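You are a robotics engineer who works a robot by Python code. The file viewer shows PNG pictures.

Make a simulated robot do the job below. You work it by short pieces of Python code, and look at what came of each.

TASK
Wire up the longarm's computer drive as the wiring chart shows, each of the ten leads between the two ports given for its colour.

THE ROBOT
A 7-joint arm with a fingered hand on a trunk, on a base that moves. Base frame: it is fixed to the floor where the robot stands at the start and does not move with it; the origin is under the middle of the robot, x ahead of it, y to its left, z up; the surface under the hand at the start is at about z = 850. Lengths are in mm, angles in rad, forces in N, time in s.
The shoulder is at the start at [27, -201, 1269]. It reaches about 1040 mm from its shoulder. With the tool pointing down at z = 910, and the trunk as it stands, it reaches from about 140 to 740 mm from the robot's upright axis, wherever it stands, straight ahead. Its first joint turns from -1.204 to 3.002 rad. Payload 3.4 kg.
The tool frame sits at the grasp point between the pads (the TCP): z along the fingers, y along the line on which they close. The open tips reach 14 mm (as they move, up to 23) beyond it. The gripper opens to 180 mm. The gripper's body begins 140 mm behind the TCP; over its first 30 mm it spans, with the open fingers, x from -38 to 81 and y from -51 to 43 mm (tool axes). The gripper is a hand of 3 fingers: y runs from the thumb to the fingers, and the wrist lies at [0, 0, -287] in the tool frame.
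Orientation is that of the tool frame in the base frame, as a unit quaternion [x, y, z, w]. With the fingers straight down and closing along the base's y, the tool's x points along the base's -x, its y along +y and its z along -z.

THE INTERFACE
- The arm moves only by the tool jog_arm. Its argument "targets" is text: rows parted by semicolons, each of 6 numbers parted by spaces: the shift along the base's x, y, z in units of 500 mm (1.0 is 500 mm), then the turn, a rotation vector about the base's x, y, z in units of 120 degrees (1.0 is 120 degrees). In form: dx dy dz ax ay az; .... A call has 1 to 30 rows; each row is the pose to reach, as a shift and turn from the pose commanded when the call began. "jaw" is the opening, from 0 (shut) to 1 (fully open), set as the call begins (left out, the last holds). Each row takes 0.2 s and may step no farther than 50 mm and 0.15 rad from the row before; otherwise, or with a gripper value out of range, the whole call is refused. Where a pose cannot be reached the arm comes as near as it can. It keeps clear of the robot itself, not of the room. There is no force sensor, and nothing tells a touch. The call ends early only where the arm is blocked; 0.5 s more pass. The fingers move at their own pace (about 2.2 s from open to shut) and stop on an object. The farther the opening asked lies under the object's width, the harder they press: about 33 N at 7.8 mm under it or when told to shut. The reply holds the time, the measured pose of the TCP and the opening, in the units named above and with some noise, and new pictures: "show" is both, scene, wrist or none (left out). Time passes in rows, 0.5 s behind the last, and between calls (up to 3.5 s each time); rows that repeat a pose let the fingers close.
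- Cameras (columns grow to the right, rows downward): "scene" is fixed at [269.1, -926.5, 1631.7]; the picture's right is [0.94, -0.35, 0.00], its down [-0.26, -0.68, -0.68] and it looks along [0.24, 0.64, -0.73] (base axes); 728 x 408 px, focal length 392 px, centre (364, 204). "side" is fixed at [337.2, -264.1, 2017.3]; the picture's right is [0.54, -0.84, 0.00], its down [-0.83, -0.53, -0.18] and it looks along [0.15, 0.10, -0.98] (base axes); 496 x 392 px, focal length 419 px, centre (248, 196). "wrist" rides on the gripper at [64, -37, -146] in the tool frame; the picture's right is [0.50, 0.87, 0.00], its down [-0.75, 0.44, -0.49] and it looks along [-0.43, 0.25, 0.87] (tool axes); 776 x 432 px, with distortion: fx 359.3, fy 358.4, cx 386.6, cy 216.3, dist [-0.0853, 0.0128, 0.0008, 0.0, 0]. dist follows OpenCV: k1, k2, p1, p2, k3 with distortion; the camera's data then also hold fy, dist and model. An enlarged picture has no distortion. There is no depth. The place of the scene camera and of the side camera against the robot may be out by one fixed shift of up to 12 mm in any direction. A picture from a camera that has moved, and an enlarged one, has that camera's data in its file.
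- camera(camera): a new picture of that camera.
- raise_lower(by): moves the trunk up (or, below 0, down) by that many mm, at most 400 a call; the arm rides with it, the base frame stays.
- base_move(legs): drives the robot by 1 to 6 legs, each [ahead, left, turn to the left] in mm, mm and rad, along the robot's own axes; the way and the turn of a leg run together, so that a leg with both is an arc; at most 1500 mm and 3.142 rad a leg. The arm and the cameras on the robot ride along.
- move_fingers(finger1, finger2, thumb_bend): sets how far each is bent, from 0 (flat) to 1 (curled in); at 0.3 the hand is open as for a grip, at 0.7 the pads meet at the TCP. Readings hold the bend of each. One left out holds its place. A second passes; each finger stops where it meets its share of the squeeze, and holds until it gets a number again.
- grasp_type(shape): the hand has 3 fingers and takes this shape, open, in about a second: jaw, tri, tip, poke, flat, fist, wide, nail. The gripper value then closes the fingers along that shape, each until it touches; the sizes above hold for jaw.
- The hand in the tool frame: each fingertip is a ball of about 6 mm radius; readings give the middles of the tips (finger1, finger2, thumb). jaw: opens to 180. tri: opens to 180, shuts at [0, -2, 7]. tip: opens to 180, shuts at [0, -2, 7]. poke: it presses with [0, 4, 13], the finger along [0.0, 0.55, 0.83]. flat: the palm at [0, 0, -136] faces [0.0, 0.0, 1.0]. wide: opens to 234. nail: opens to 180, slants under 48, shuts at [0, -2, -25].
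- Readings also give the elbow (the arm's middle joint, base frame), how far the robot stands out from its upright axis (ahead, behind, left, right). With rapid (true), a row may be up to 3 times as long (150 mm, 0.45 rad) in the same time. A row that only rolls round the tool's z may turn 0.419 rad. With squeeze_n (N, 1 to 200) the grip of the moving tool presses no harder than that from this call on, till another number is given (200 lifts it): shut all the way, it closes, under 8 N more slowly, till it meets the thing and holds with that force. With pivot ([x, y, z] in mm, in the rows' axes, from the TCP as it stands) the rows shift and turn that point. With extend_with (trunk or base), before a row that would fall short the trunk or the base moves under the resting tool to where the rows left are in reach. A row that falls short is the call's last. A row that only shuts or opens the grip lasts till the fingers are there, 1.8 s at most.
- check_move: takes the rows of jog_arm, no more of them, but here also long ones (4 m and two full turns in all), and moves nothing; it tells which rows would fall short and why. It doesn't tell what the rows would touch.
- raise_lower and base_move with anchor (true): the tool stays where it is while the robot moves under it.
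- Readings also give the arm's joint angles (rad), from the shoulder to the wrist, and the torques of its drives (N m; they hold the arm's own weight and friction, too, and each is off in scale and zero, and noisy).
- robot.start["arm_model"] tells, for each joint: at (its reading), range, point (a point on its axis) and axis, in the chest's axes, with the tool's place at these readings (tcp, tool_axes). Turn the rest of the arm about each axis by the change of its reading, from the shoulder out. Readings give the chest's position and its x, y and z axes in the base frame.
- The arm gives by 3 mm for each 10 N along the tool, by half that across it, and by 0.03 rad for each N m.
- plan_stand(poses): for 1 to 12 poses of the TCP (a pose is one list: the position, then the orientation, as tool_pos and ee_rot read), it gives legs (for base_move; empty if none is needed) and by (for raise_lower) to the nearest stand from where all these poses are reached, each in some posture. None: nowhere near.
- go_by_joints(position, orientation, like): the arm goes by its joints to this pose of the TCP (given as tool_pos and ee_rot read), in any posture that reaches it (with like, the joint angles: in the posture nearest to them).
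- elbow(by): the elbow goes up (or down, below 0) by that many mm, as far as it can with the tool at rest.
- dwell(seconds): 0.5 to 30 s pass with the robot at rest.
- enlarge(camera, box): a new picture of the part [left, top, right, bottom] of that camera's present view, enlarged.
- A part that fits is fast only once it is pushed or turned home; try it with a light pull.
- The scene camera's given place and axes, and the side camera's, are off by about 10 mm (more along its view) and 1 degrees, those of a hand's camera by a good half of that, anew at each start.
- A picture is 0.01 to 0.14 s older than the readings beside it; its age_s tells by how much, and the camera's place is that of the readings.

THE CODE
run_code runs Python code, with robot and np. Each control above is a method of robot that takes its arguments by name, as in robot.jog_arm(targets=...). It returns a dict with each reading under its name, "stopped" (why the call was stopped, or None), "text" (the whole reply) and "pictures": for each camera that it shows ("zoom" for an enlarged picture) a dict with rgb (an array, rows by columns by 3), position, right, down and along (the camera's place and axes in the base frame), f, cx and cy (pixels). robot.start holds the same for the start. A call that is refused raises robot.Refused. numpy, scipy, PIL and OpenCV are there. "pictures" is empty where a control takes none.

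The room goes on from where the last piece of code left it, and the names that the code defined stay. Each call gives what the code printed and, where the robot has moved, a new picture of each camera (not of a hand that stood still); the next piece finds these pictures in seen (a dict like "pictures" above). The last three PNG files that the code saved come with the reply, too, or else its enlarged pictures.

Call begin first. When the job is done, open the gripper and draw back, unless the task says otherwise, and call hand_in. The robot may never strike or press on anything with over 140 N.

Request:
begin()

```text
The code runs in /workdir/runs/start0.
time: 0.0
tool_pos: [519.5, 62.7, 1208.2]
ee_rot: [0.0, 1.0, 0.0, -0.001]
width: 180.0
shape: jaw
bend: [0.3, 0.3, 0.3]
fingertips: [[82.9, 47.9, 6.9], [-83.1, 48.2, 7.6], [0.2, -95.8, 7.4]]
joint angles: [1.749, 0.201, -1.143, 1.648, 1.773, -2.011, -0.047]
joint torques: [23.43, 0.55, 10.37, 0.18, -0.83, 0.04, -0.05]
elbow: [401.7, -248.3, 1339.6]
trunk travel left (down, up): [-375.0, 167.0]
robot x, y, heading: [-1.7, 2.9, -0.003]
stands out: [613.0, 256.0, 238.0, 325.0]
chest position: [10.8, -2.3, 1268.6]
chest axes: [[0.9996, 0.0001, -0.0273], [0.0, 1.0, 0.0021], [0.0273, -0.0021, 0.9996]]
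at 0 s; pictures: scene, wrist, side
```

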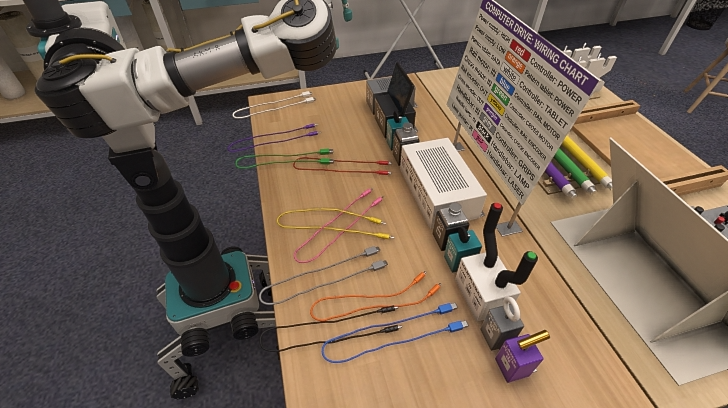

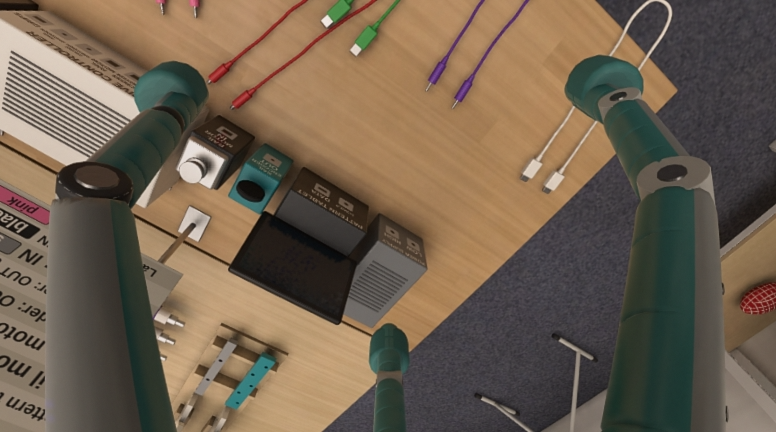

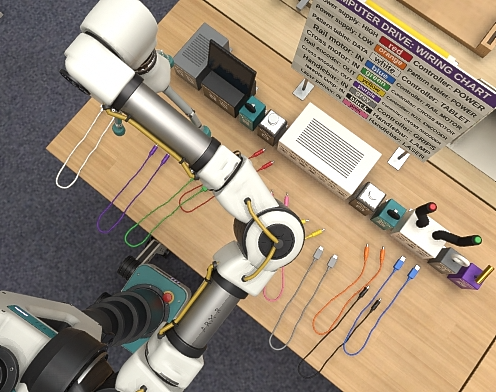

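```python
import json, time
print(robot.start.keys())
print(robot.start['arm_model'])
for k,v in robot.start['pictures'].items():
    print(k,{a:b for a,b in v.items() if a!='rgb'})
from PIL import Image
r=robot.enlarge(camera='scene',box=[440,0,620,200])
Image.fromarray(r['pictures']['zoom']['rgb']).save('a.png')
print({a:b for a,b in r['pictures']['zoom'].items() if a!='rgb'}, r['pictures']['zoom']['rgb'].shape)
r=robot.enlarge(camera='side',box=[286,0,496,170])
Image.fromarray(r['pictures']['zoom']['rgb']).save('b.png')
print(r['text'])
```

```text
dict_keys(['stopped', 'text', 'time', 'tool_pos', 'ee_rot', 'width', 'shape', 'bend', 'fingertips', 'joint angles', 'joint torques', 'elbow', 'trunk travel left (down, up)', 'robot x, y, heading', 'stands out', 'chest position', 'chest axes', 'pictures', 'arm_model'])
{'at': [1.74952, 0.20019, -1.14319, 1.64689, 1.77325, -2.01062, -0.04695], 'range': [[-1.15192, 2.96706], [-0.40143, 2.56563], [-2.56563, 2.56563], [0.03491, 2.51327], [-2.86234, 2.86234], [-2.00713, 2.00713], [-3.00197, 3.00197]], 'point': [[15.7, -123.3, 0.8], [15.7, -198.3, 0.9], [127.0, -221.2, 21.5], [389.9, -246.0, 83.5], [424.3, -147.3, 138.4], [497.7, 68.2, 242.8], [499.3, 68.1, 187.8]], 'axis': [[-0.0001, -1.0, 0.0021], [0.1811, -0.0021, -0.9835], [0.9638, -0.1986, 0.1779], [-0.246, -0.4046, 0.8808], [0.0294, 0.9052, 0.424], [0.9985, -0.0462, 0.0293], [0.0291, -0.0032, -0.9996]], 'slides': [False, False, False, False, False, False, False], 'tcp': [506.1, 67.3, -44.3], 'tool_axes': [[-0.9996, -0.0007, -0.0291], [-0.0006, 1.0, -0.0032], [0.0291, -0.0032, -0.9996]]}
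scene {'position': array([ 269.1, -926.5, 1631.7]), 'right': array([ 0.9353, -0.3537,  0.    ]), 'down': array([-0.2578, -0.6818, -0.6846]), 'along': array([ 0.2422,  0.6403, -0.7289]), 'f': 391.6, 'cx': 364.0, 'cy': 204.0, 'age_s': 0.053}
wrist {'position': array([ 455.8,   24.2, 1355.5]), 'right': array([-5.010e-01,  8.655e-01,  5.000e-04]), 'down': array([0.7536, 0.4359, 0.492 ]), 'along': array([ 0.4256,  0.2469, -0.8705]), 'f': 359.3, 'cx': 386.6, 'cy': 216.3, 'fy': 358.4, 'dist': array([-0.0853,  0.0128,  0.0008,  0.    ,  0.    ]), 'model': 'radial', 'age_s': 0.032}
side {'position': array([ 337.2, -264.1, 2017.3]), 'right': array([ 0.5416, -0.8406,  0.    ]), 'down': array([-0.8265, -0.5325, -0.1828]), 'along': array([ 0.1536,  0.099 , -0.9832]), 'f': 418.8, 'cx': 248.0, 'cy': 196.0, 'age_s': 0.027}
{'position': array([ 269.1, -926.5, 1631.7]), 'right': array([ 0.9353, -0.3537,  0.    ]), 'down': array([-0.2578, -0.6818, -0.6846]), 'along': array([ 0.2422,  0.6403, -0.7289]), 'f': 798.9, 'cx': 25.4, 'cy': 416.2, 'age_s': 0.053} (408, 728, 3)
2.31 times; it has an f, cx and cy of its own
at 0 s; pictures: a.png, b.png
```

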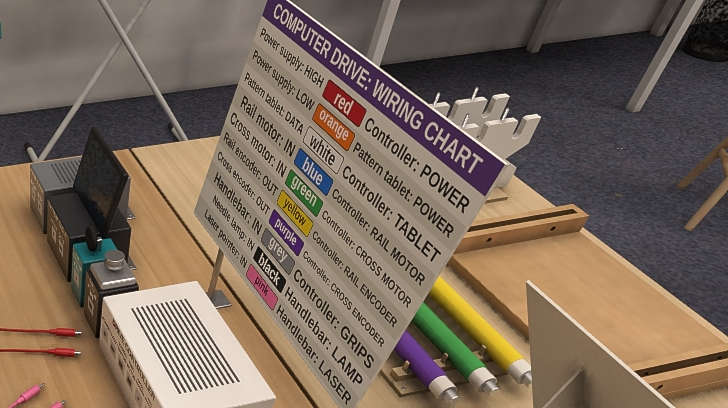

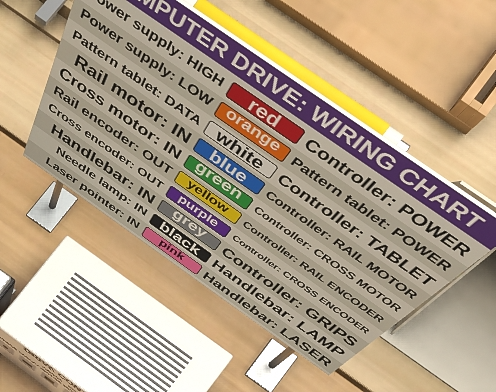

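```python
def zoom(cam,box,name=None):
    r=robot.enlarge(camera=cam,box=[float(b) for b in box])
    p=r['pictures']['zoom']
    if name: Image.fromarray(p['rgb']).save(name)
    return p
z1=zoom('scene',[340,230,560,390],'a.png')
z2=zoom('side',[290,190,496,360],'b.png')
z3=zoom('wrist',[170,100,440,300],'c.png')
```

```text
at 0 s; pictures: a.png, b.png, c.png
```

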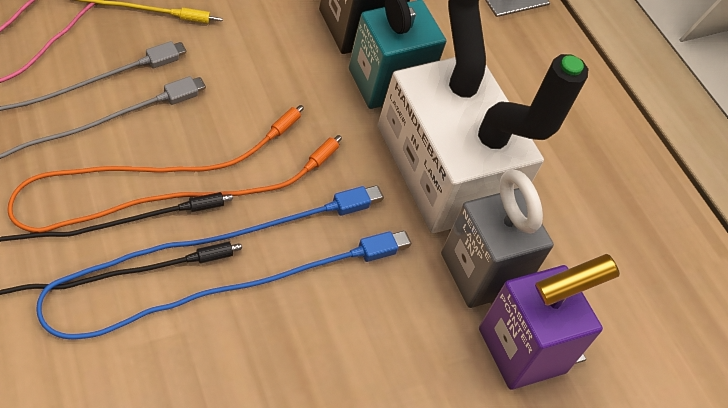

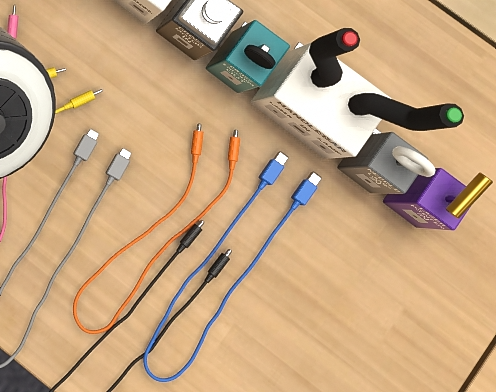

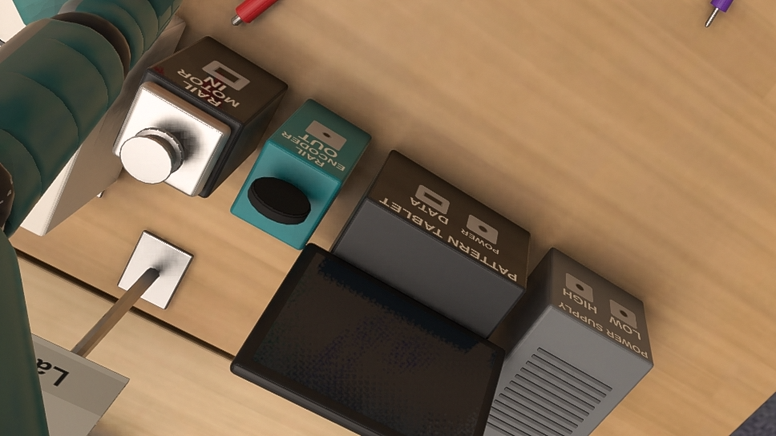

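```python
import cv2
from scipy.spatial.transform import Rotation as Rot
np.set_printoptions(precision=2,suppress=True,linewidth=160)
def ray(p,uv):
    u,v=uv
    if 'dist' in p and p.get('dist') is not None:
        K=np.array([[p['f'],0,p['cx']],[0,p.get('fy',p['f']),p['cy']],[0,0,1.]])
        x,y=cv2.undistortPoints(np.array([[[u,v]]],float),K,np.array(p['dist'],float))[0,0]
    else:
        x,y=(u-p['cx'])/p['f'],(v-p['cy'])/p.get('fy',p['f'])
    d=x*np.array(p['right'])+y*np.array(p['down'])+np.array(p['along'])
    return np.array(p['position'],float),d/np.linalg.norm(d)
def onz(p,uv,z=850):
    o,d=ray(p,uv); return o+d*(z-o[2])/d[2]
def onx(p,uv,x):
    o,d=ray(p,uv); return o+d*(x-o[0])/d[0]
def proj(p,X):
    X=np.atleast_2d(X)-np.array(p['position'])
    c=np.stack([X@p['right'],X@p['down'],X@p['along']],1)
    x,y=c[:,0]/c[:,2],c[:,1]/c[:,2]
    if p.get('dist') is not None:
        k1,k2,p1,p2,k3=p['dist']; r2=x*x+y*y; s=1+k1*r2+k2*r2*r2+k3*r2**3
        x,y=x*s+2*p1*x*y+p2*(r2+2*x*x), y*s+p1*(r2+2*y*y)+2*p2*x*y
    o=np.stack([x*p['f']+p['cx'],y*p.get('fy',p['f'])+p['cy']],1)
    return o[0] if len(o)==1 else o
def tri(obs):
    A=np.zeros((3,3));b=np.zeros(3)
    for p,uv in obs:
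        o,d=ray(p,uv);M=np.eye(3)-np.outer(d,d);A+=M;b+=M@o
    X=np.linalg.solve(A,b)
    return X,[float(np.linalg.norm(np.cross(X-ray(p,uv)[0],ray(p,uv)[1]))) for p,uv in obs]
S=robot.start['pictures']
for n,uv in dict(tabTL=(249,96),tabBL=(285,405),white=(308,95),purple=(312,126),green=(326,151),red=(386,162),pink=(367,192),yellow=(376,220),grey=(372,251),orange=(420,277),blue=(448,308),blue2=(457,326),black=(389,309),laserFrontBot=(507,382),psFront=(368,105),ctrlL=(402,176),ctrlR=(430,232)).items():
    print(n,onz(S['scene'],uv))
for sh in ['jaw','tri','tip','nail']:
    r=robot.grasp_type(shape=sh)
    for j in [0.4,0.25,0.15,0.1,0.05,0]:
        r=robot.jog_arm(targets='0 0 0 0 0 0;0 0 0 0 0 0;0 0 0 0 0 0',jaw=j)
        print(sh,j,r['width'],r['fingertips'],r['bend'])
print(r['text'])
```

```text
tabTL [325.01 422.72 850.  ]
tabBL [ 212.07 -664.77  850.  ]
white [530.77 352.25 850.  ]
purple [492.52 159.32 850.  ]
green [498.03  15.72 850.  ]
red [653.58 -99.39 850.  ]
pink [ 553.18 -199.39  850.  ]
yellow [ 537.97 -305.16  850.  ]
grey [ 491.13 -395.21  850.  ]
orange [ 568.35 -504.29  850.  ]
blue [ 590.43 -597.45  850.  ]
blue2 [ 587.7  -641.18  850.  ]
black [ 468.53 -553.92  850.  ]
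laserFrontBot [ 619.76 -775.26  850.  ]
psFront [714.82 211.33 850.  ]
ctrlL [ 673.08 -173.8   850.  ]
ctrlR [ 652.39 -391.93  850.  ]
jaw 0.4 71.8 [[36.9, 21.0, 8.0], [-36.4, 21.6, 8.2], [0.2, -41.8, 7.2]] [0.54, 0.54, 0.54]
jaw 0.25 45.5 [[25.0, 15.3, 6.9], [-24.7, 14.3, 6.6], [-0.3, -29.6, 7.3]] [0.6, 0.6, 0.6]
jaw 0.15 26.7 [[16.7, 10.3, 7.2], [-16.7, 9.4, 7.3], [-0.2, -19.6, 8.1]] [0.64, 0.64, 0.64]
jaw 0.1 17.5 [[12.9, 7.3, 6.9], [-12.2, 8.1, 7.2], [0.0, -14.8, 6.8]] [0.66, 0.66, 0.66]
jaw 0.05 7.9 [[8.1, 5.4, 7.5], [-8.6, 5.3, 6.9], [0.1, -9.8, 7.6]] [0.68, 0.68, 0.68]
jaw 0 0.2 [[2.7, 3.9, 6.2], [-3.0, 4.1, 5.6], [-0.5, -1.5, 4.8]] [0.7, 0.7, 0.72]
tri 0.4 71.0 [[36.8, 20.9, 6.6], [-37.2, 21.3, 7.4], [0.0, -42.0, 7.2]] [0.54, 0.54, 0.54]
tri 0.25 45.0 [[25.0, 13.3, 6.4], [-24.2, 14.7, 7.5], [0.1, -28.8, 7.2]] [0.6, 0.6, 0.6]
tri 0.15 26.0 [[16.2, 9.2, 6.6], [-16.8, 10.3, 6.6], [0.7, -18.7, 6.6]] [0.64, 0.64, 0.64]
tri 0.1 18.4 [[12.9, 7.9, 7.0], [-12.9, 9.4, 7.2], [0.2, -15.5, 6.8]] [0.66, 0.66, 0.66]
tri 0.05 9.0 [[8.7, 4.6, 7.4], [-9.0, 5.5, 7.0], [-0.6, -10.6, 7.8]] [0.68, 0.68, 0.68]
tri 0 0.4 [[2.9, 5.3, 7.4], [-3.3, 3.8, 6.8], [-0.6, 0.2, 3.9]] [0.7, 0.7, 0.74]
tip 0.4 71.8 [[37.2, 20.5, 7.0], [-36.6, 21.1, 6.8], [-0.6, -41.4, 7.4]] [0.54, 0.54, 0.54]
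tip 0.25 44.5 [[25.3, 13.5, 6.9], [-24.9, 13.9, 7.7], [0.2, -28.9, 6.8]] [0.6, 0.6, 0.6]
tip 0.15 26.3 [[16.8, 9.4, 7.1], [-18.0, 10.5, 8.1], [-0.1, -19.3, 6.9]] [0.64, 0.64, 0.64]
tip 0.1 18.9 [[13.5, 7.4, 7.2], [-13.5, 8.7, 7.6], [-0.5, -15.6, 7.8]] [0.66, 0.66, 0.66]
tip 0.05 9.0 [[8.4, 6.1, 6.1], [-9.1, 6.4, 6.4], [-0.2, -11.3, 6.4]] [0.68, 0.68, 0.68]
tip 0 0.4 [[3.4, 3.3, 6.7], [-3.3, 4.4, 6.0], [-0.3, -1.4, 5.4]] [0.71, 0.71, 0.73]
nail 0.4 71.9 [[36.9, 21.4, 6.9], [-36.9, 21.5, 6.6], [-0.2, -42.7, 6.9]] [0.54, 0.54, 0.54]
nail 0.25 44.1 [[24.8, 13.8, -25.3], [-25.2, 14.1, -24.6], [1.1, -28.5, -23.4]] [0.65, 0.64, 0.48]
nail 0.15 26.6 [[17.2, 10.5, -24.8], [-17.5, 9.4, -25.6], [-0.3, -19.8, -24.6]] [0.7, 0.7, 0.48]
nail 0.1 18.1 [[13.2, 8.3, -25.5], [-13.6, 7.3, -25.0], [0.3, -15.2, -25.4]] [0.71, 0.72, 0.48]
nail 0.05 8.5 [[8.8, 4.8, -24.8], [-8.6, 6.3, -24.9], [-0.3, -9.7, -25.6]] [0.73, 0.73, 0.48]
nail 0 0.2 [[4.7, 2.9, -26.0], [-4.6, 3.3, -26.0], [0.4, -2.2, -27.7]] [0.75, 0.75, 0.5]
time: 40.5
tool_pos: [519.2, 64.0, 1209.7]
ee_rot: [0.0, 1.0, 0.0, -0.001]
width: 0.2
shape: nail
bend: [0.75, 0.75, 0.5]
fingertips: [[4.7, 2.9, -26.0], [-4.6, 3.3, -26.0], [0.4, -2.2, -27.7]]
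joint angles: [1.751, 0.199, -1.141, 1.648, 1.777, -2.011, -0.044]
joint torques: [22.66, 0.36, 10.29, 0.08, -0.83, 0.09, 0.03]
elbow: [403.7, -251.2, 1341.4]
joints allow a turn about the tool's z of: [3.142, -2.967]
trunk travel left (down, up): [-375.0, 167.0]
robot x, y, heading: [-1.7, 2.9, -0.003]
stands out: [593.0, 256.0, 238.0, 324.0]
chest position: [10.8, -2.3, 1268.6]
chest axes: [[0.9996, 0.0001, -0.0273], [0.0, 1.0, 0.0021], [0.0273, -0.0021, 0.9996]]
at 41 s; pictures: scene, wrist, side
```

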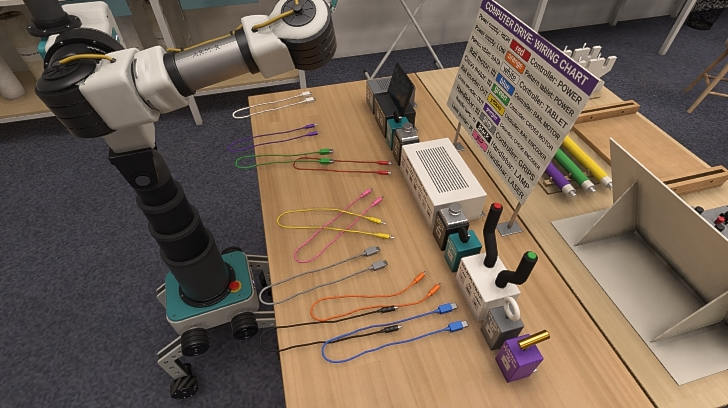

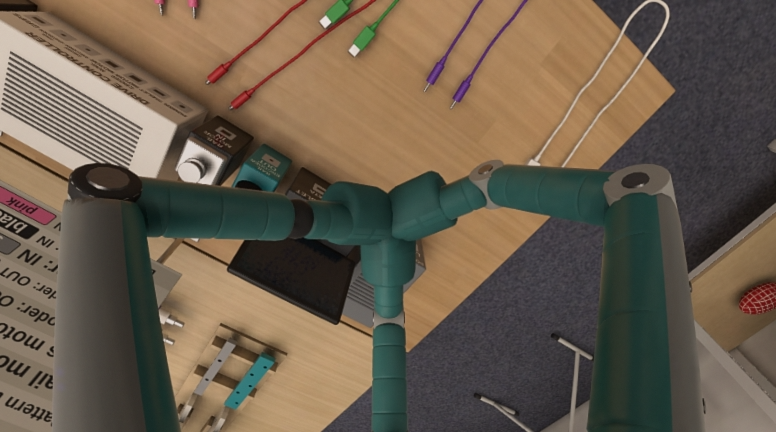

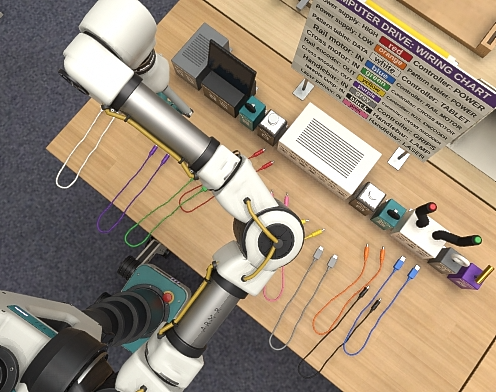

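```python
R0=Rot.from_quat([0,1,0,0])
def ori(yaw=0,pitch=0,spin=0,roll=0):
    return Rot.from_euler('z',yaw,degrees=True)*Rot.from_euler('x',roll,degrees=True)*Rot.from_euler('y',-pitch,degrees=True)*R0*Rot.from_euler('z',spin,degrees=True)
class St: pass
st=St(); st.p=np.array([519.4,63.3,1209.0]); st.R=Rot.from_quat([0,1,0,-0.0005]); st.last=r
def meas(r=None):
    r=r or st.last
    return np.array(r['tool_pos'],float),Rot.from_quat(r['ee_rot'])
def rows_to(path,step=40,astep=0.12,p0=None,Rs=None):
    out=[];p=st.p if p0 is None else p0;R=st.R if Rs is None else Rs
    for (q,Q) in path:
        q=np.array(q,float); Q=R if Q is None else Q
        rv=(Q*R.inv()).as_rotvec()
        n=max(1,int(np.ceil(np.linalg.norm(q-p)/step-1e-9)),int(np.ceil(np.linalg.norm(rv)/astep-1e-9)))
        for i in range(1,n+1):
            out.append((p+(q-p)*i/n,Rot.from_rotvec(rv*i/n)*R))
        p,R=q,Q
    return out
def fmt(rows):
    s=[]
    for q,Q in rows:
        d=(q-st.p)/500; a=(Q*st.R.inv()).as_rotvec()/np.radians(120)
        s.append(' '.join('%.6f'%x for x in list(d)+list(a)))
    return ';'.join(s)
class Stop(Exception): pass
def run_rows(rows,hold=0,**kw):
    rows=list(rows)+[rows[-1]]*hold
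    while rows:
        ch,rows=rows[:30],rows[30:]
        r=robot.jog_arm(targets=fmt(ch),**kw); st.last=r
        kw.pop('jaw',None)
        if r['stopped']:
            print('STOPPED:',r['stopped']); print(r['text'])
            st.p,st.R=meas(r)
            raise Stop(r['stopped'])
        st.p,st.R=ch[-1]
    return r
def go(p=None,R=None,step=40,astep=0.12,hold=0,**kw):
    return run_rows(rows_to([(st.p if p is None else p,R)],step,astep),hold,**kw)
def gopath(path,step=40,astep=0.12,hold=0,**kw):
    return run_rows(rows_to(path,step,astep),hold,**kw)
def check(path):
    r=robot.check_move(targets=fmt([(np.array(p,float),R) for p,R in path])); return r['text']
def status():
    p,R=meas(); r=st.last
    print('pos',p,'err',p-st.p,'rot err(deg)',np.degrees((R*st.R.inv()).as_rotvec()),'w',r['width'],'q',r['joint angles'],'elbow',r['elbow'])
r=robot.grasp_type(shape='jaw'); st.last=r
print(check([([480,-100,1100],ori()),([450,-450,1080],ori())]))
go([480,-100,1100],ori()); status()
go([450,-450,1080],ori(),jaw=0.1,hold=5); status()
```

```text
every row is in reach
fingertips at the last pose, as now bent (base frame): [[367.0, -403.0, 1072.0], [530.0, -403.0, 1073.0], [450.0, -542.0, 1072.0]]
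pos [ 477.1  -99.6 1101.9] err [-2.9  0.4  1.9] rot err(deg) [0.11 0.11 0.11] w 179.2 q [1.794, 0.716, -1.433, 2.131, 1.841, -1.716, -0.126] elbow [332.6, -427.9, 1331.1]
pos [ 447.5 -449.  1078.6] err [-2.5  1.  -1.4] rot err(deg) [0.   0.11 0.  ] w 16.2 q [1.695, 1.422, -1.391, 2.065, 1.716, -1.81, -0.911] elbow [116.2, -575.2, 1281.9]
at 46 s; pictures: scene, wrist, side
```

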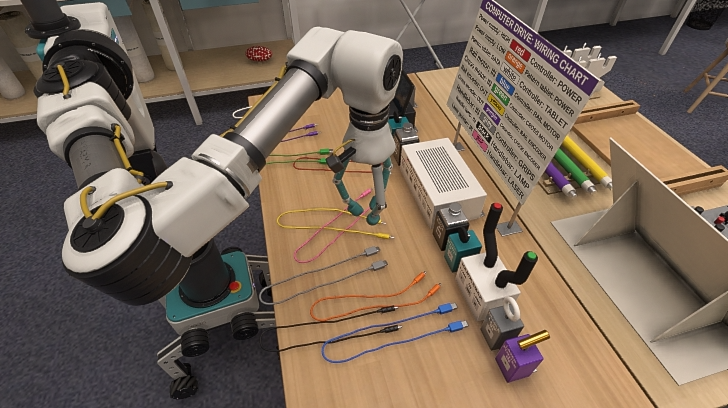

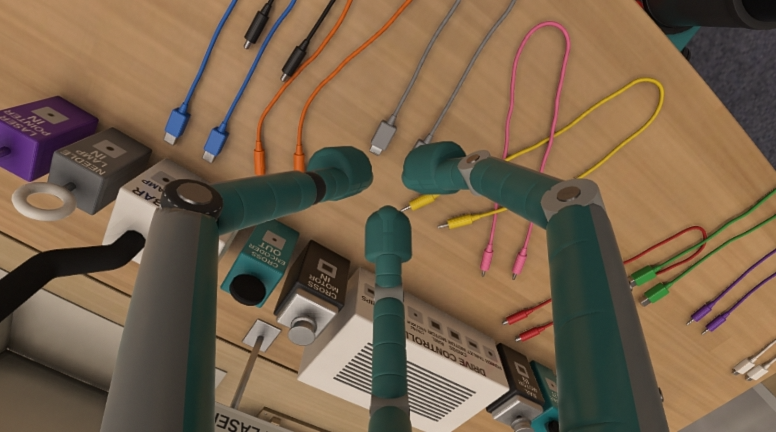

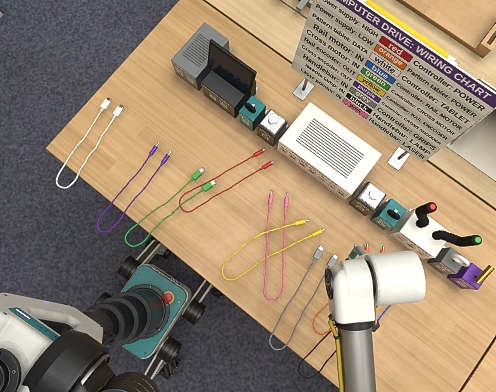

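```python
def hstack_save(ims,name):
    h=max(i.shape[0] for i in ims)
    Image.fromarray(np.hstack([np.pad(i,((0,h-i.shape[0]),(0,0),(0,0))) for i in ims])).save(name)
def vstack_save(ims,name):
    w=max(i.shape[1] for i in ims)
    Image.fromarray(np.vstack([np.pad(i,((0,0),(0,w-i.shape[1]),(0,0))) for i in ims])).save(name)
za=zoom('scene',[280,135,450,230]); zb=zoom('wrist',[290,120,490,300])
vstack_save([za['rgb'],zb['rgb']],'a.png')
ft1=st.last['fingertips']
robot.grasp_type(shape='nail'); go(jaw=0.1,hold=8); ft2=st.last['fingertips']
zc=zoom('scene',[280,135,450,230]); zd=zoom('wrist',[290,120,490,300])
vstack_save([zc['rgb'],zd['rgb']],'b.png')
print(ft1,ft2)
```

```text
[[12.9, 8.6, 7.2], [-12.7, 7.3, 7.7], [0.0, -15.1, 8.1]] [[12.5, 7.3, -25.6], [-13.2, 7.8, -25.1], [0.5, -15.1, -25.2]]
at 52 s; pictures: scene, wrist, side, a.png, b.png
```

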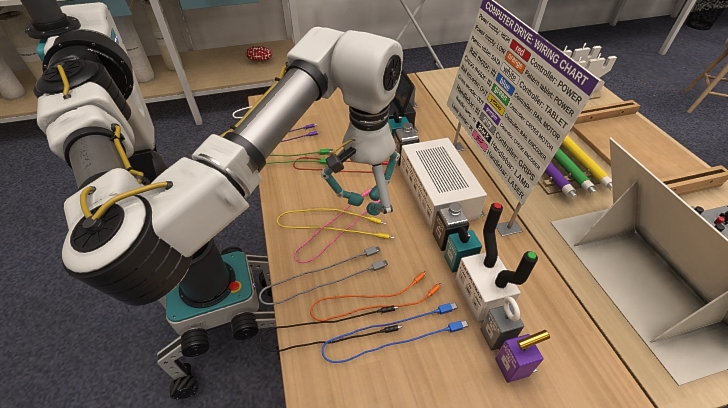

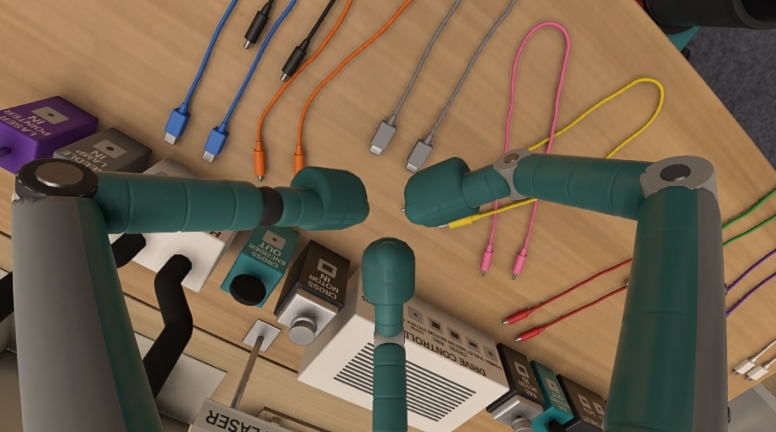

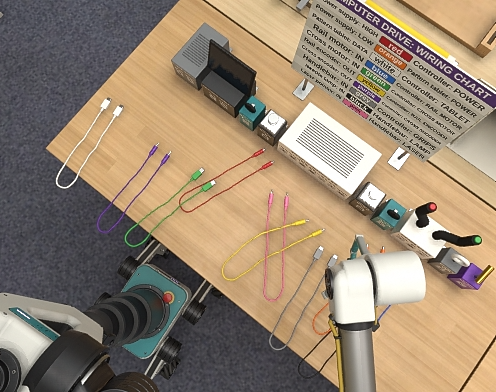

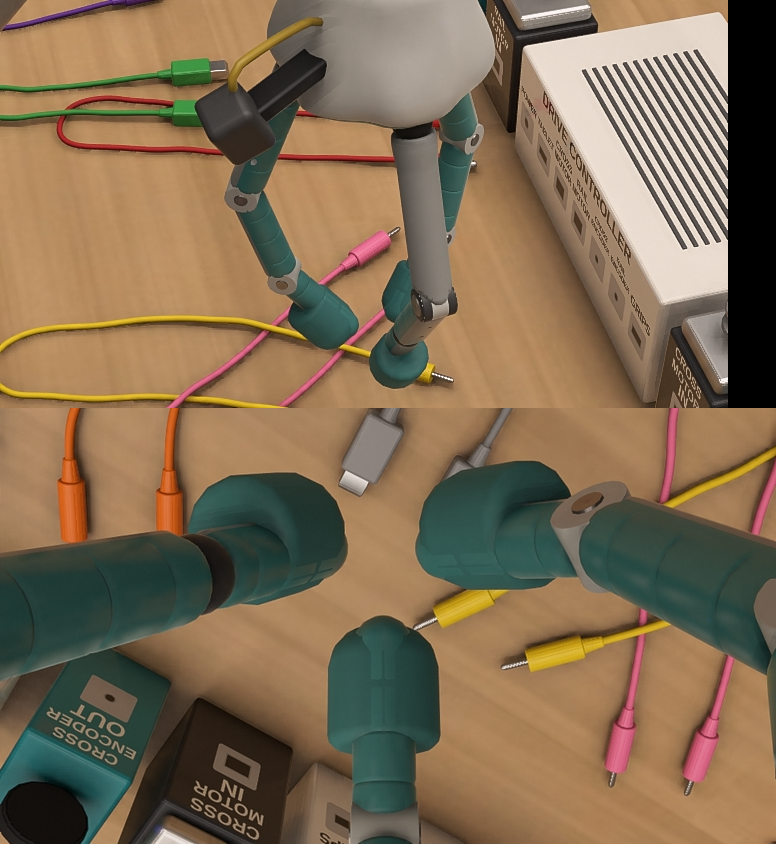

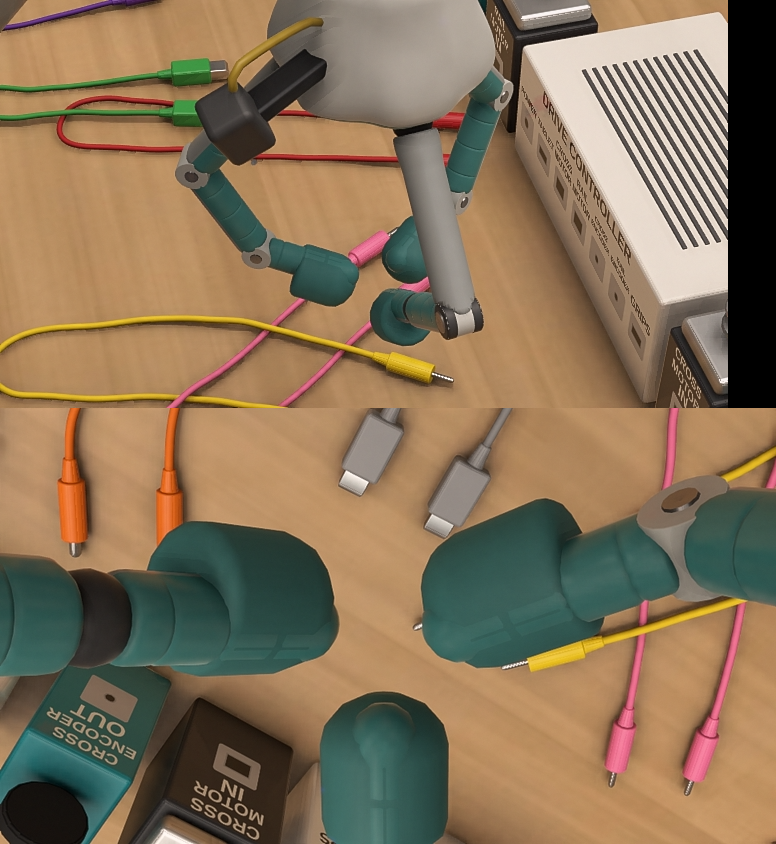

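```python
st.last=robot.grasp_type(shape='jaw')
ims=[]
for b in [0,0.1,0.2,0.3,0.5,0.7,0.8,0.9,1.0]:
    r=robot.move_fingers(finger1=0.4,finger2=b,thumb_bend=0.4); r=robot.dwell(seconds=1)
    print('f2',b,r['fingertips'][1],r['bend'])
    if b in (0,0.8,1.0): ims.append(zoom('scene',[270,125,470,240])['rgb'])
vstack_save(ims,'a.png')
robot.move_fingers(finger2=0.4); ims=[]
for b in [0,0.1,0.2,0.3,0.5,0.7,0.8,0.9,1.0]:
    r=robot.move_fingers(finger1=0.4,finger2=0.4,thumb_bend=b); r=robot.dwell(seconds=1)
    print('th',b,r['fingertips'][2],r['bend'])
    if b in (0,0.8,1.0): ims.append(zoom('scene',[270,125,470,240])['rgb'])
vstack_save(ims,'b.png')
print(r['text'])
```

```text
f2 0 [-118.7, 69.7, -15.1] [0.4, 0.0, 0.4]
f2 0.1 [-108.9, 63.1, -5.6] [0.4, 0.1, 0.4]
f2 0.2 [-96.1, 56.4, 0.0] [0.4, 0.2, 0.4]
f2 0.3 [-84.0, 47.8, 8.0] [0.4, 0.3, 0.4]
f2 0.5 [-45.1, 25.8, 7.3] [0.4, 0.5, 0.4]
f2 0.7 [-6.2, 2.5, 7.0] [0.4, 0.7, 0.4]
f2 0.8 [17.8, -10.2, -14.1] [0.4, 0.8, 0.4]
f2 0.9 [33.1, -19.3, -40.7] [0.4, 0.9, 0.4]
f2 1.0 [37.5, -22.1, -69.3] [0.4, 1.0, 0.4]
th 0 [0.2, -138.4, -15.7] [0.4, 0.4, 0.0]
th 0.1 [0.1, -125.4, -5.5] [0.4, 0.4, 0.1]
th 0.2 [-0.3, -110.1, 1.1] [0.4, 0.4, 0.2]
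th 0.3 [-0.1, -96.4, 7.3] [0.4, 0.4, 0.3]
th 0.5 [0.3, -50.7, 6.7] [0.4, 0.4, 0.5]
th 0.7 [0.2, -7.1, 7.1] [0.4, 0.4, 0.7]
th 0.8 [-0.4, 17.4, -4.1] [0.4, 0.4, 0.8]
th 0.9 [0.4, 37.8, -18.9] [0.4, 0.4, 0.9]
th 1.0 [-1.5, 52.7, -38.5] [0.4, 0.4, 1.0]
time: 90.4
tool_pos: [447.6, -449.1, 1078.5]
ee_rot: [0.0, 1.0, 0.0, -0.001]
width: 65.8
shape: fingers
bend: [0.4, 0.4, 1.0]
fingertips: [[63.8, 37.5, 8.0], [-63.1, 36.6, 7.0], [-1.5, 52.7, -38.5]]
joint angles: [1.695, 1.422, -1.391, 2.065, 1.716, -1.81, -0.911]
joint torques: [12.38, -1.37, 10.95, -0.32, -0.89, 0.03, -0.02]
elbow: [116.2, -575.2, 1281.9]
trunk travel left (down, up): [-375.0, 167.0]
robot x, y, heading: [-1.7, 2.9, -0.003]
stands out: [531.0, 257.0, 238.0, 658.0]
chest position: [9.3, -7.6, 1267.7]
chest axes: [[0.9997, 0.0002, -0.0263], [0.0, 1.0, 0.0059], [0.0263, -0.0059, 0.9996]]
at 90 s; pictures: scene, wrist, side, a.png, b.png
```

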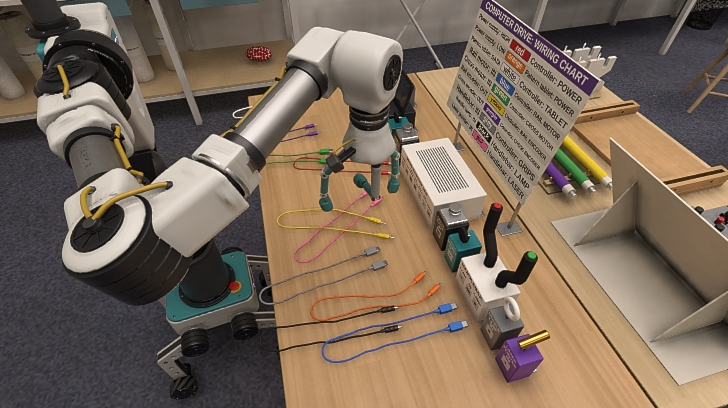

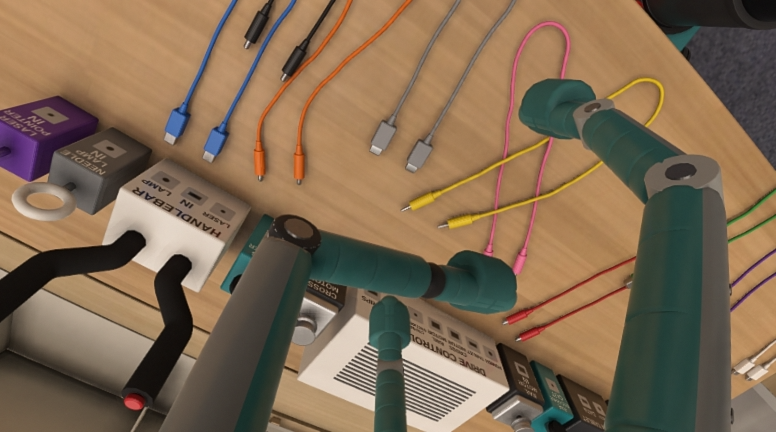

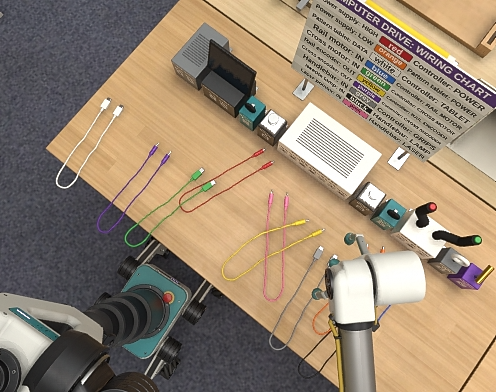

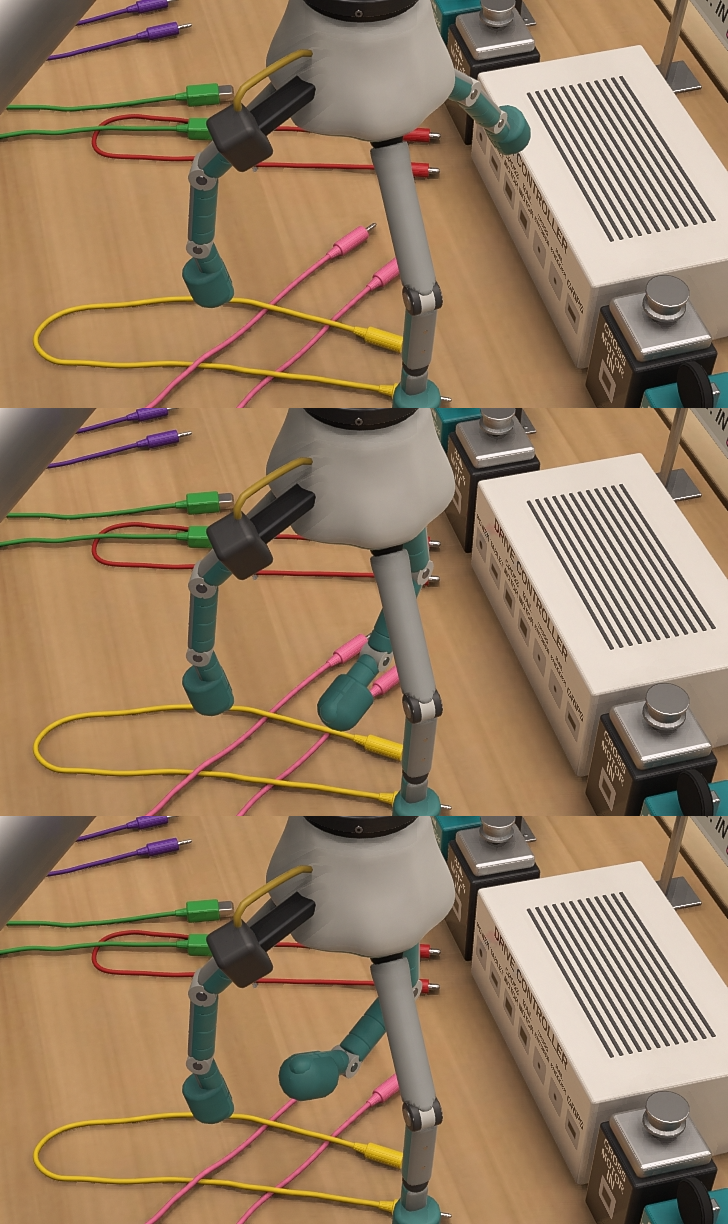

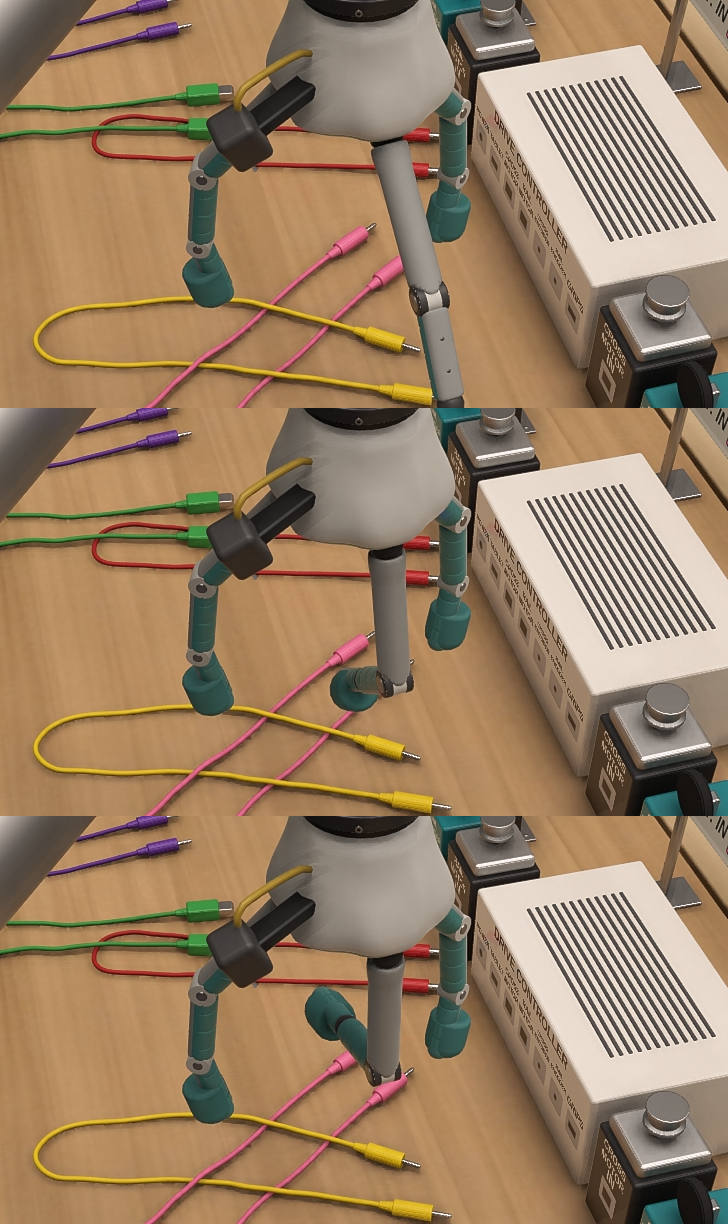

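```python
st.last=robot.grasp_type(shape='jaw')
r=robot.enlarge(camera='wrist',box=[288,160,488,272]); print(r.keys(), r['text']); print({a:b for a,b in r['pictures']['zoom'].items() if a!='rgb'})
r=robot.camera(camera='wrist'); print(r.keys(), r['text']); print({a:b for a,b in r['pictures']['wrist'].items() if a!='rgb'})
YAW=-5.6
def facex(y): return 692+0.097*y
Rs=ori(YAW,20,30)
path=[([facex(y)-190,y+18,960],Rs) for y in [-450,-580,-700,-300,-100,100,200]]
print(check([([450,-450,1000],Rs)]+path))
```

```text
dict_keys(['stopped', 'text', '3.84 times; it has an f, cx and cy of its own', 'pictures']) 3.84 times; it has an f, cx and cy of its own
{'position': array([ 383.4, -487.3, 1224. ]), 'right': array([-0.5 ,  0.87,  0.  ]), 'down': array([0.75, 0.44, 0.49]), 'along': array([ 0.42,  0.25, -0.87]), 'f': 1381.2, 'cx': 382.4, 'cy': 219.4, 'age_s': 0.041}
dict_keys(['stopped', 'text', 'taken', 'pictures']) taken
{'position': array([ 383.4, -487.3, 1224. ]), 'right': array([-0.5 ,  0.87,  0.  ]), 'down': array([0.75, 0.44, 0.49]), 'along': array([ 0.42,  0.25, -0.87]), 'f': 359.3, 'cx': 386.6, 'cy': 216.3, 'fy': 358.4, 'dist': array([-0.09,  0.01,  0.  ,  0.  ,  0.  ]), 'model': 'radial', 'age_s': 0.041}
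every row is in reach
fingertips at the last pose, as now bent (base frame): [[488.0, 303.0, 938.0], [611.0, 210.0, 986.0], [473.0, 143.0, 937.0]]
at 92 s; pictures: scene, wrist, side, 094_zoom.png
```

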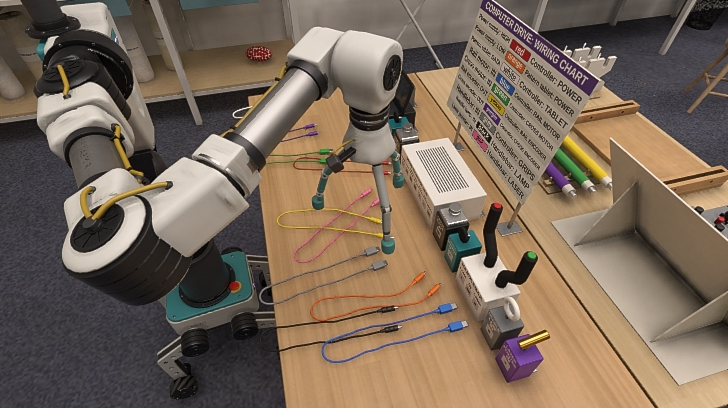

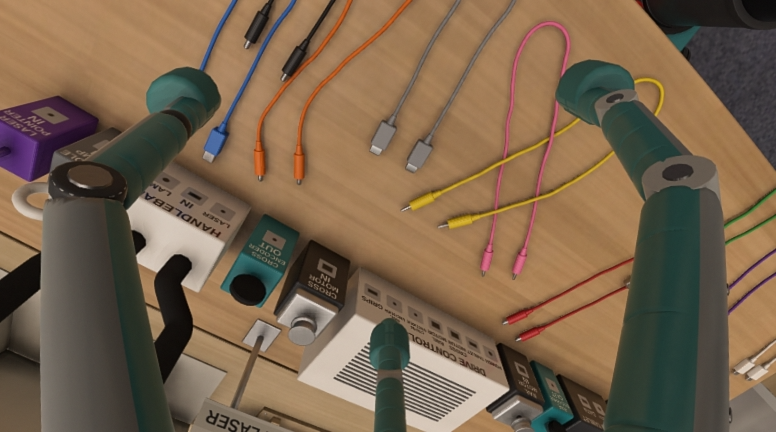

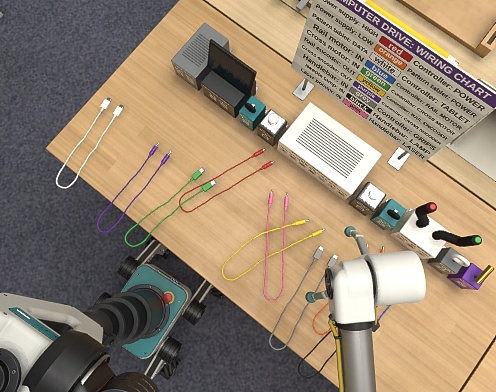

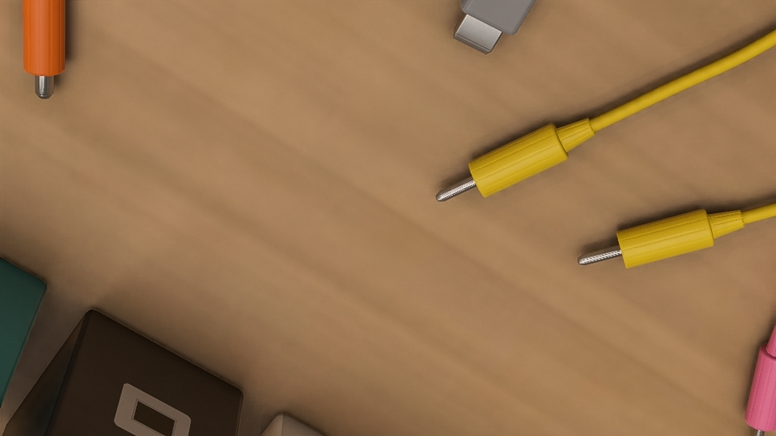

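```python
def avgpose(n=6):
    ps=[];qs=[];ft=[]
    for i in range(n):
        r=robot.dwell(seconds=0.5); ps.append(r['tool_pos']); qs.append(r['ee_rot']); ft.append(r['fingertips'])
    st.last=r; st.ft=np.mean(ft,0)
    return np.mean(ps,0),Rot.from_quat(qs).mean(),np.std(ps,0)
p_=S['wrist']; Rt=Rot.from_quat(robot.start['ee_rot'])
MN_t=Rt.inv().apply(p_['position']-np.array(robot.start['tool_pos']))
MN_R=Rt.inv()*Rot.from_matrix(np.stack([p_['right'],p_['down'],p_['along']],1))
print(MN_t,MN_R.as_matrix().T)
st.Mt=MN_t.copy(); st.MR=MN_R
def recam(p):
    q=dict(p); P,R=p['tool']; M=(R*st.MR).as_matrix()
    q['position']=P+R.apply(st.Mt); q['right'],q['down'],q['along']=M[:,0],M[:,1],M[:,2]
    return q
ST=[]
TILES=[[190,0,390,112],[388,0,588,112],[190,108,390,220],[388,108,588,220],[190,216,390,328],[388,216,588,328],[190,320,390,432],[388,320,588,432]]
def wz(box,tool):
    p=dict(zoom('wrist',box)); p['tool']=tool; p['box']=box; return p
def station(tiles=TILES,n=6):
    P,R,sd=avgpose(n); tool=(P,R)
    f=dict(robot.camera(camera='wrist')['pictures']['wrist']); f['tool']=tool
    s=dict(tool=tool,full=f,tiles=[wz(b,tool) for b in tiles],ft=st.ft,sd=sd)
    ST.append(s); return s
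def rot180(a): return a[::-1,::-1]
go([450,-450,1000],Rs)
ims=[]
for y in [-700,-580,-450,-320]:
    go([facex(y)-190,y+18,960],Rs); s=station(); status(); print(s['sd'])
    ims.append(rot180(s['full']['rgb']))
vstack_save(ims[:2],'a.png'); vstack_save(ims[2:],'b.png')
```

```text
[  63.99  -38.5  -147.17] [[ 0.5   0.87  0.  ]
 [-0.75  0.44 -0.49]
 [-0.43  0.25  0.87]]
pos [ 431.9 -683.6  960.2] err [-2.2 -1.6  0.2] rot err(deg) [0.04 0.07 0.13] w 179.3 q [1.482, 1.789, -1.569, 1.836, 1.504, -1.114, -0.888] elbow [-22.8, -583.1, 1271.8]
[0.04 0.04 0.05]
pos [ 446.3 -561.2  961.9] err [0.56 0.8  1.9 ] rot err(deg) [ 0.   -0.04  0.13] w 179.3 q [1.417, 1.775, -1.524, 2.15, 1.351, -1.136, -0.524] elbow [-15.1, -586.0, 1269.8]
[0.04 0.05 0.  ]
pos [ 458.9 -429.6  959.9] err [ 0.55  2.4  -0.1 ] rot err(deg) [0.04 0.07 0.13] w 179.3 q [1.354, 1.637, -1.491, 2.386, 1.18, -1.229, -0.129] elbow [36.6, -585.0, 1264.0]
[0.05 0.06 0.  ]
pos [ 470.  -303.2  960.1] err [-0.96 -1.2   0.1 ] rot err(deg) [0.06 0.07 0.03] w 179.3 q [1.403, 1.367, -1.546, 2.505, 1.075, -1.4, 0.232] elbow [137.2, -571.3, 1238.4]
[0.   0.07 0.  ]
at 111 s; pictures: scene, wrist, side, a.png, b.png
```

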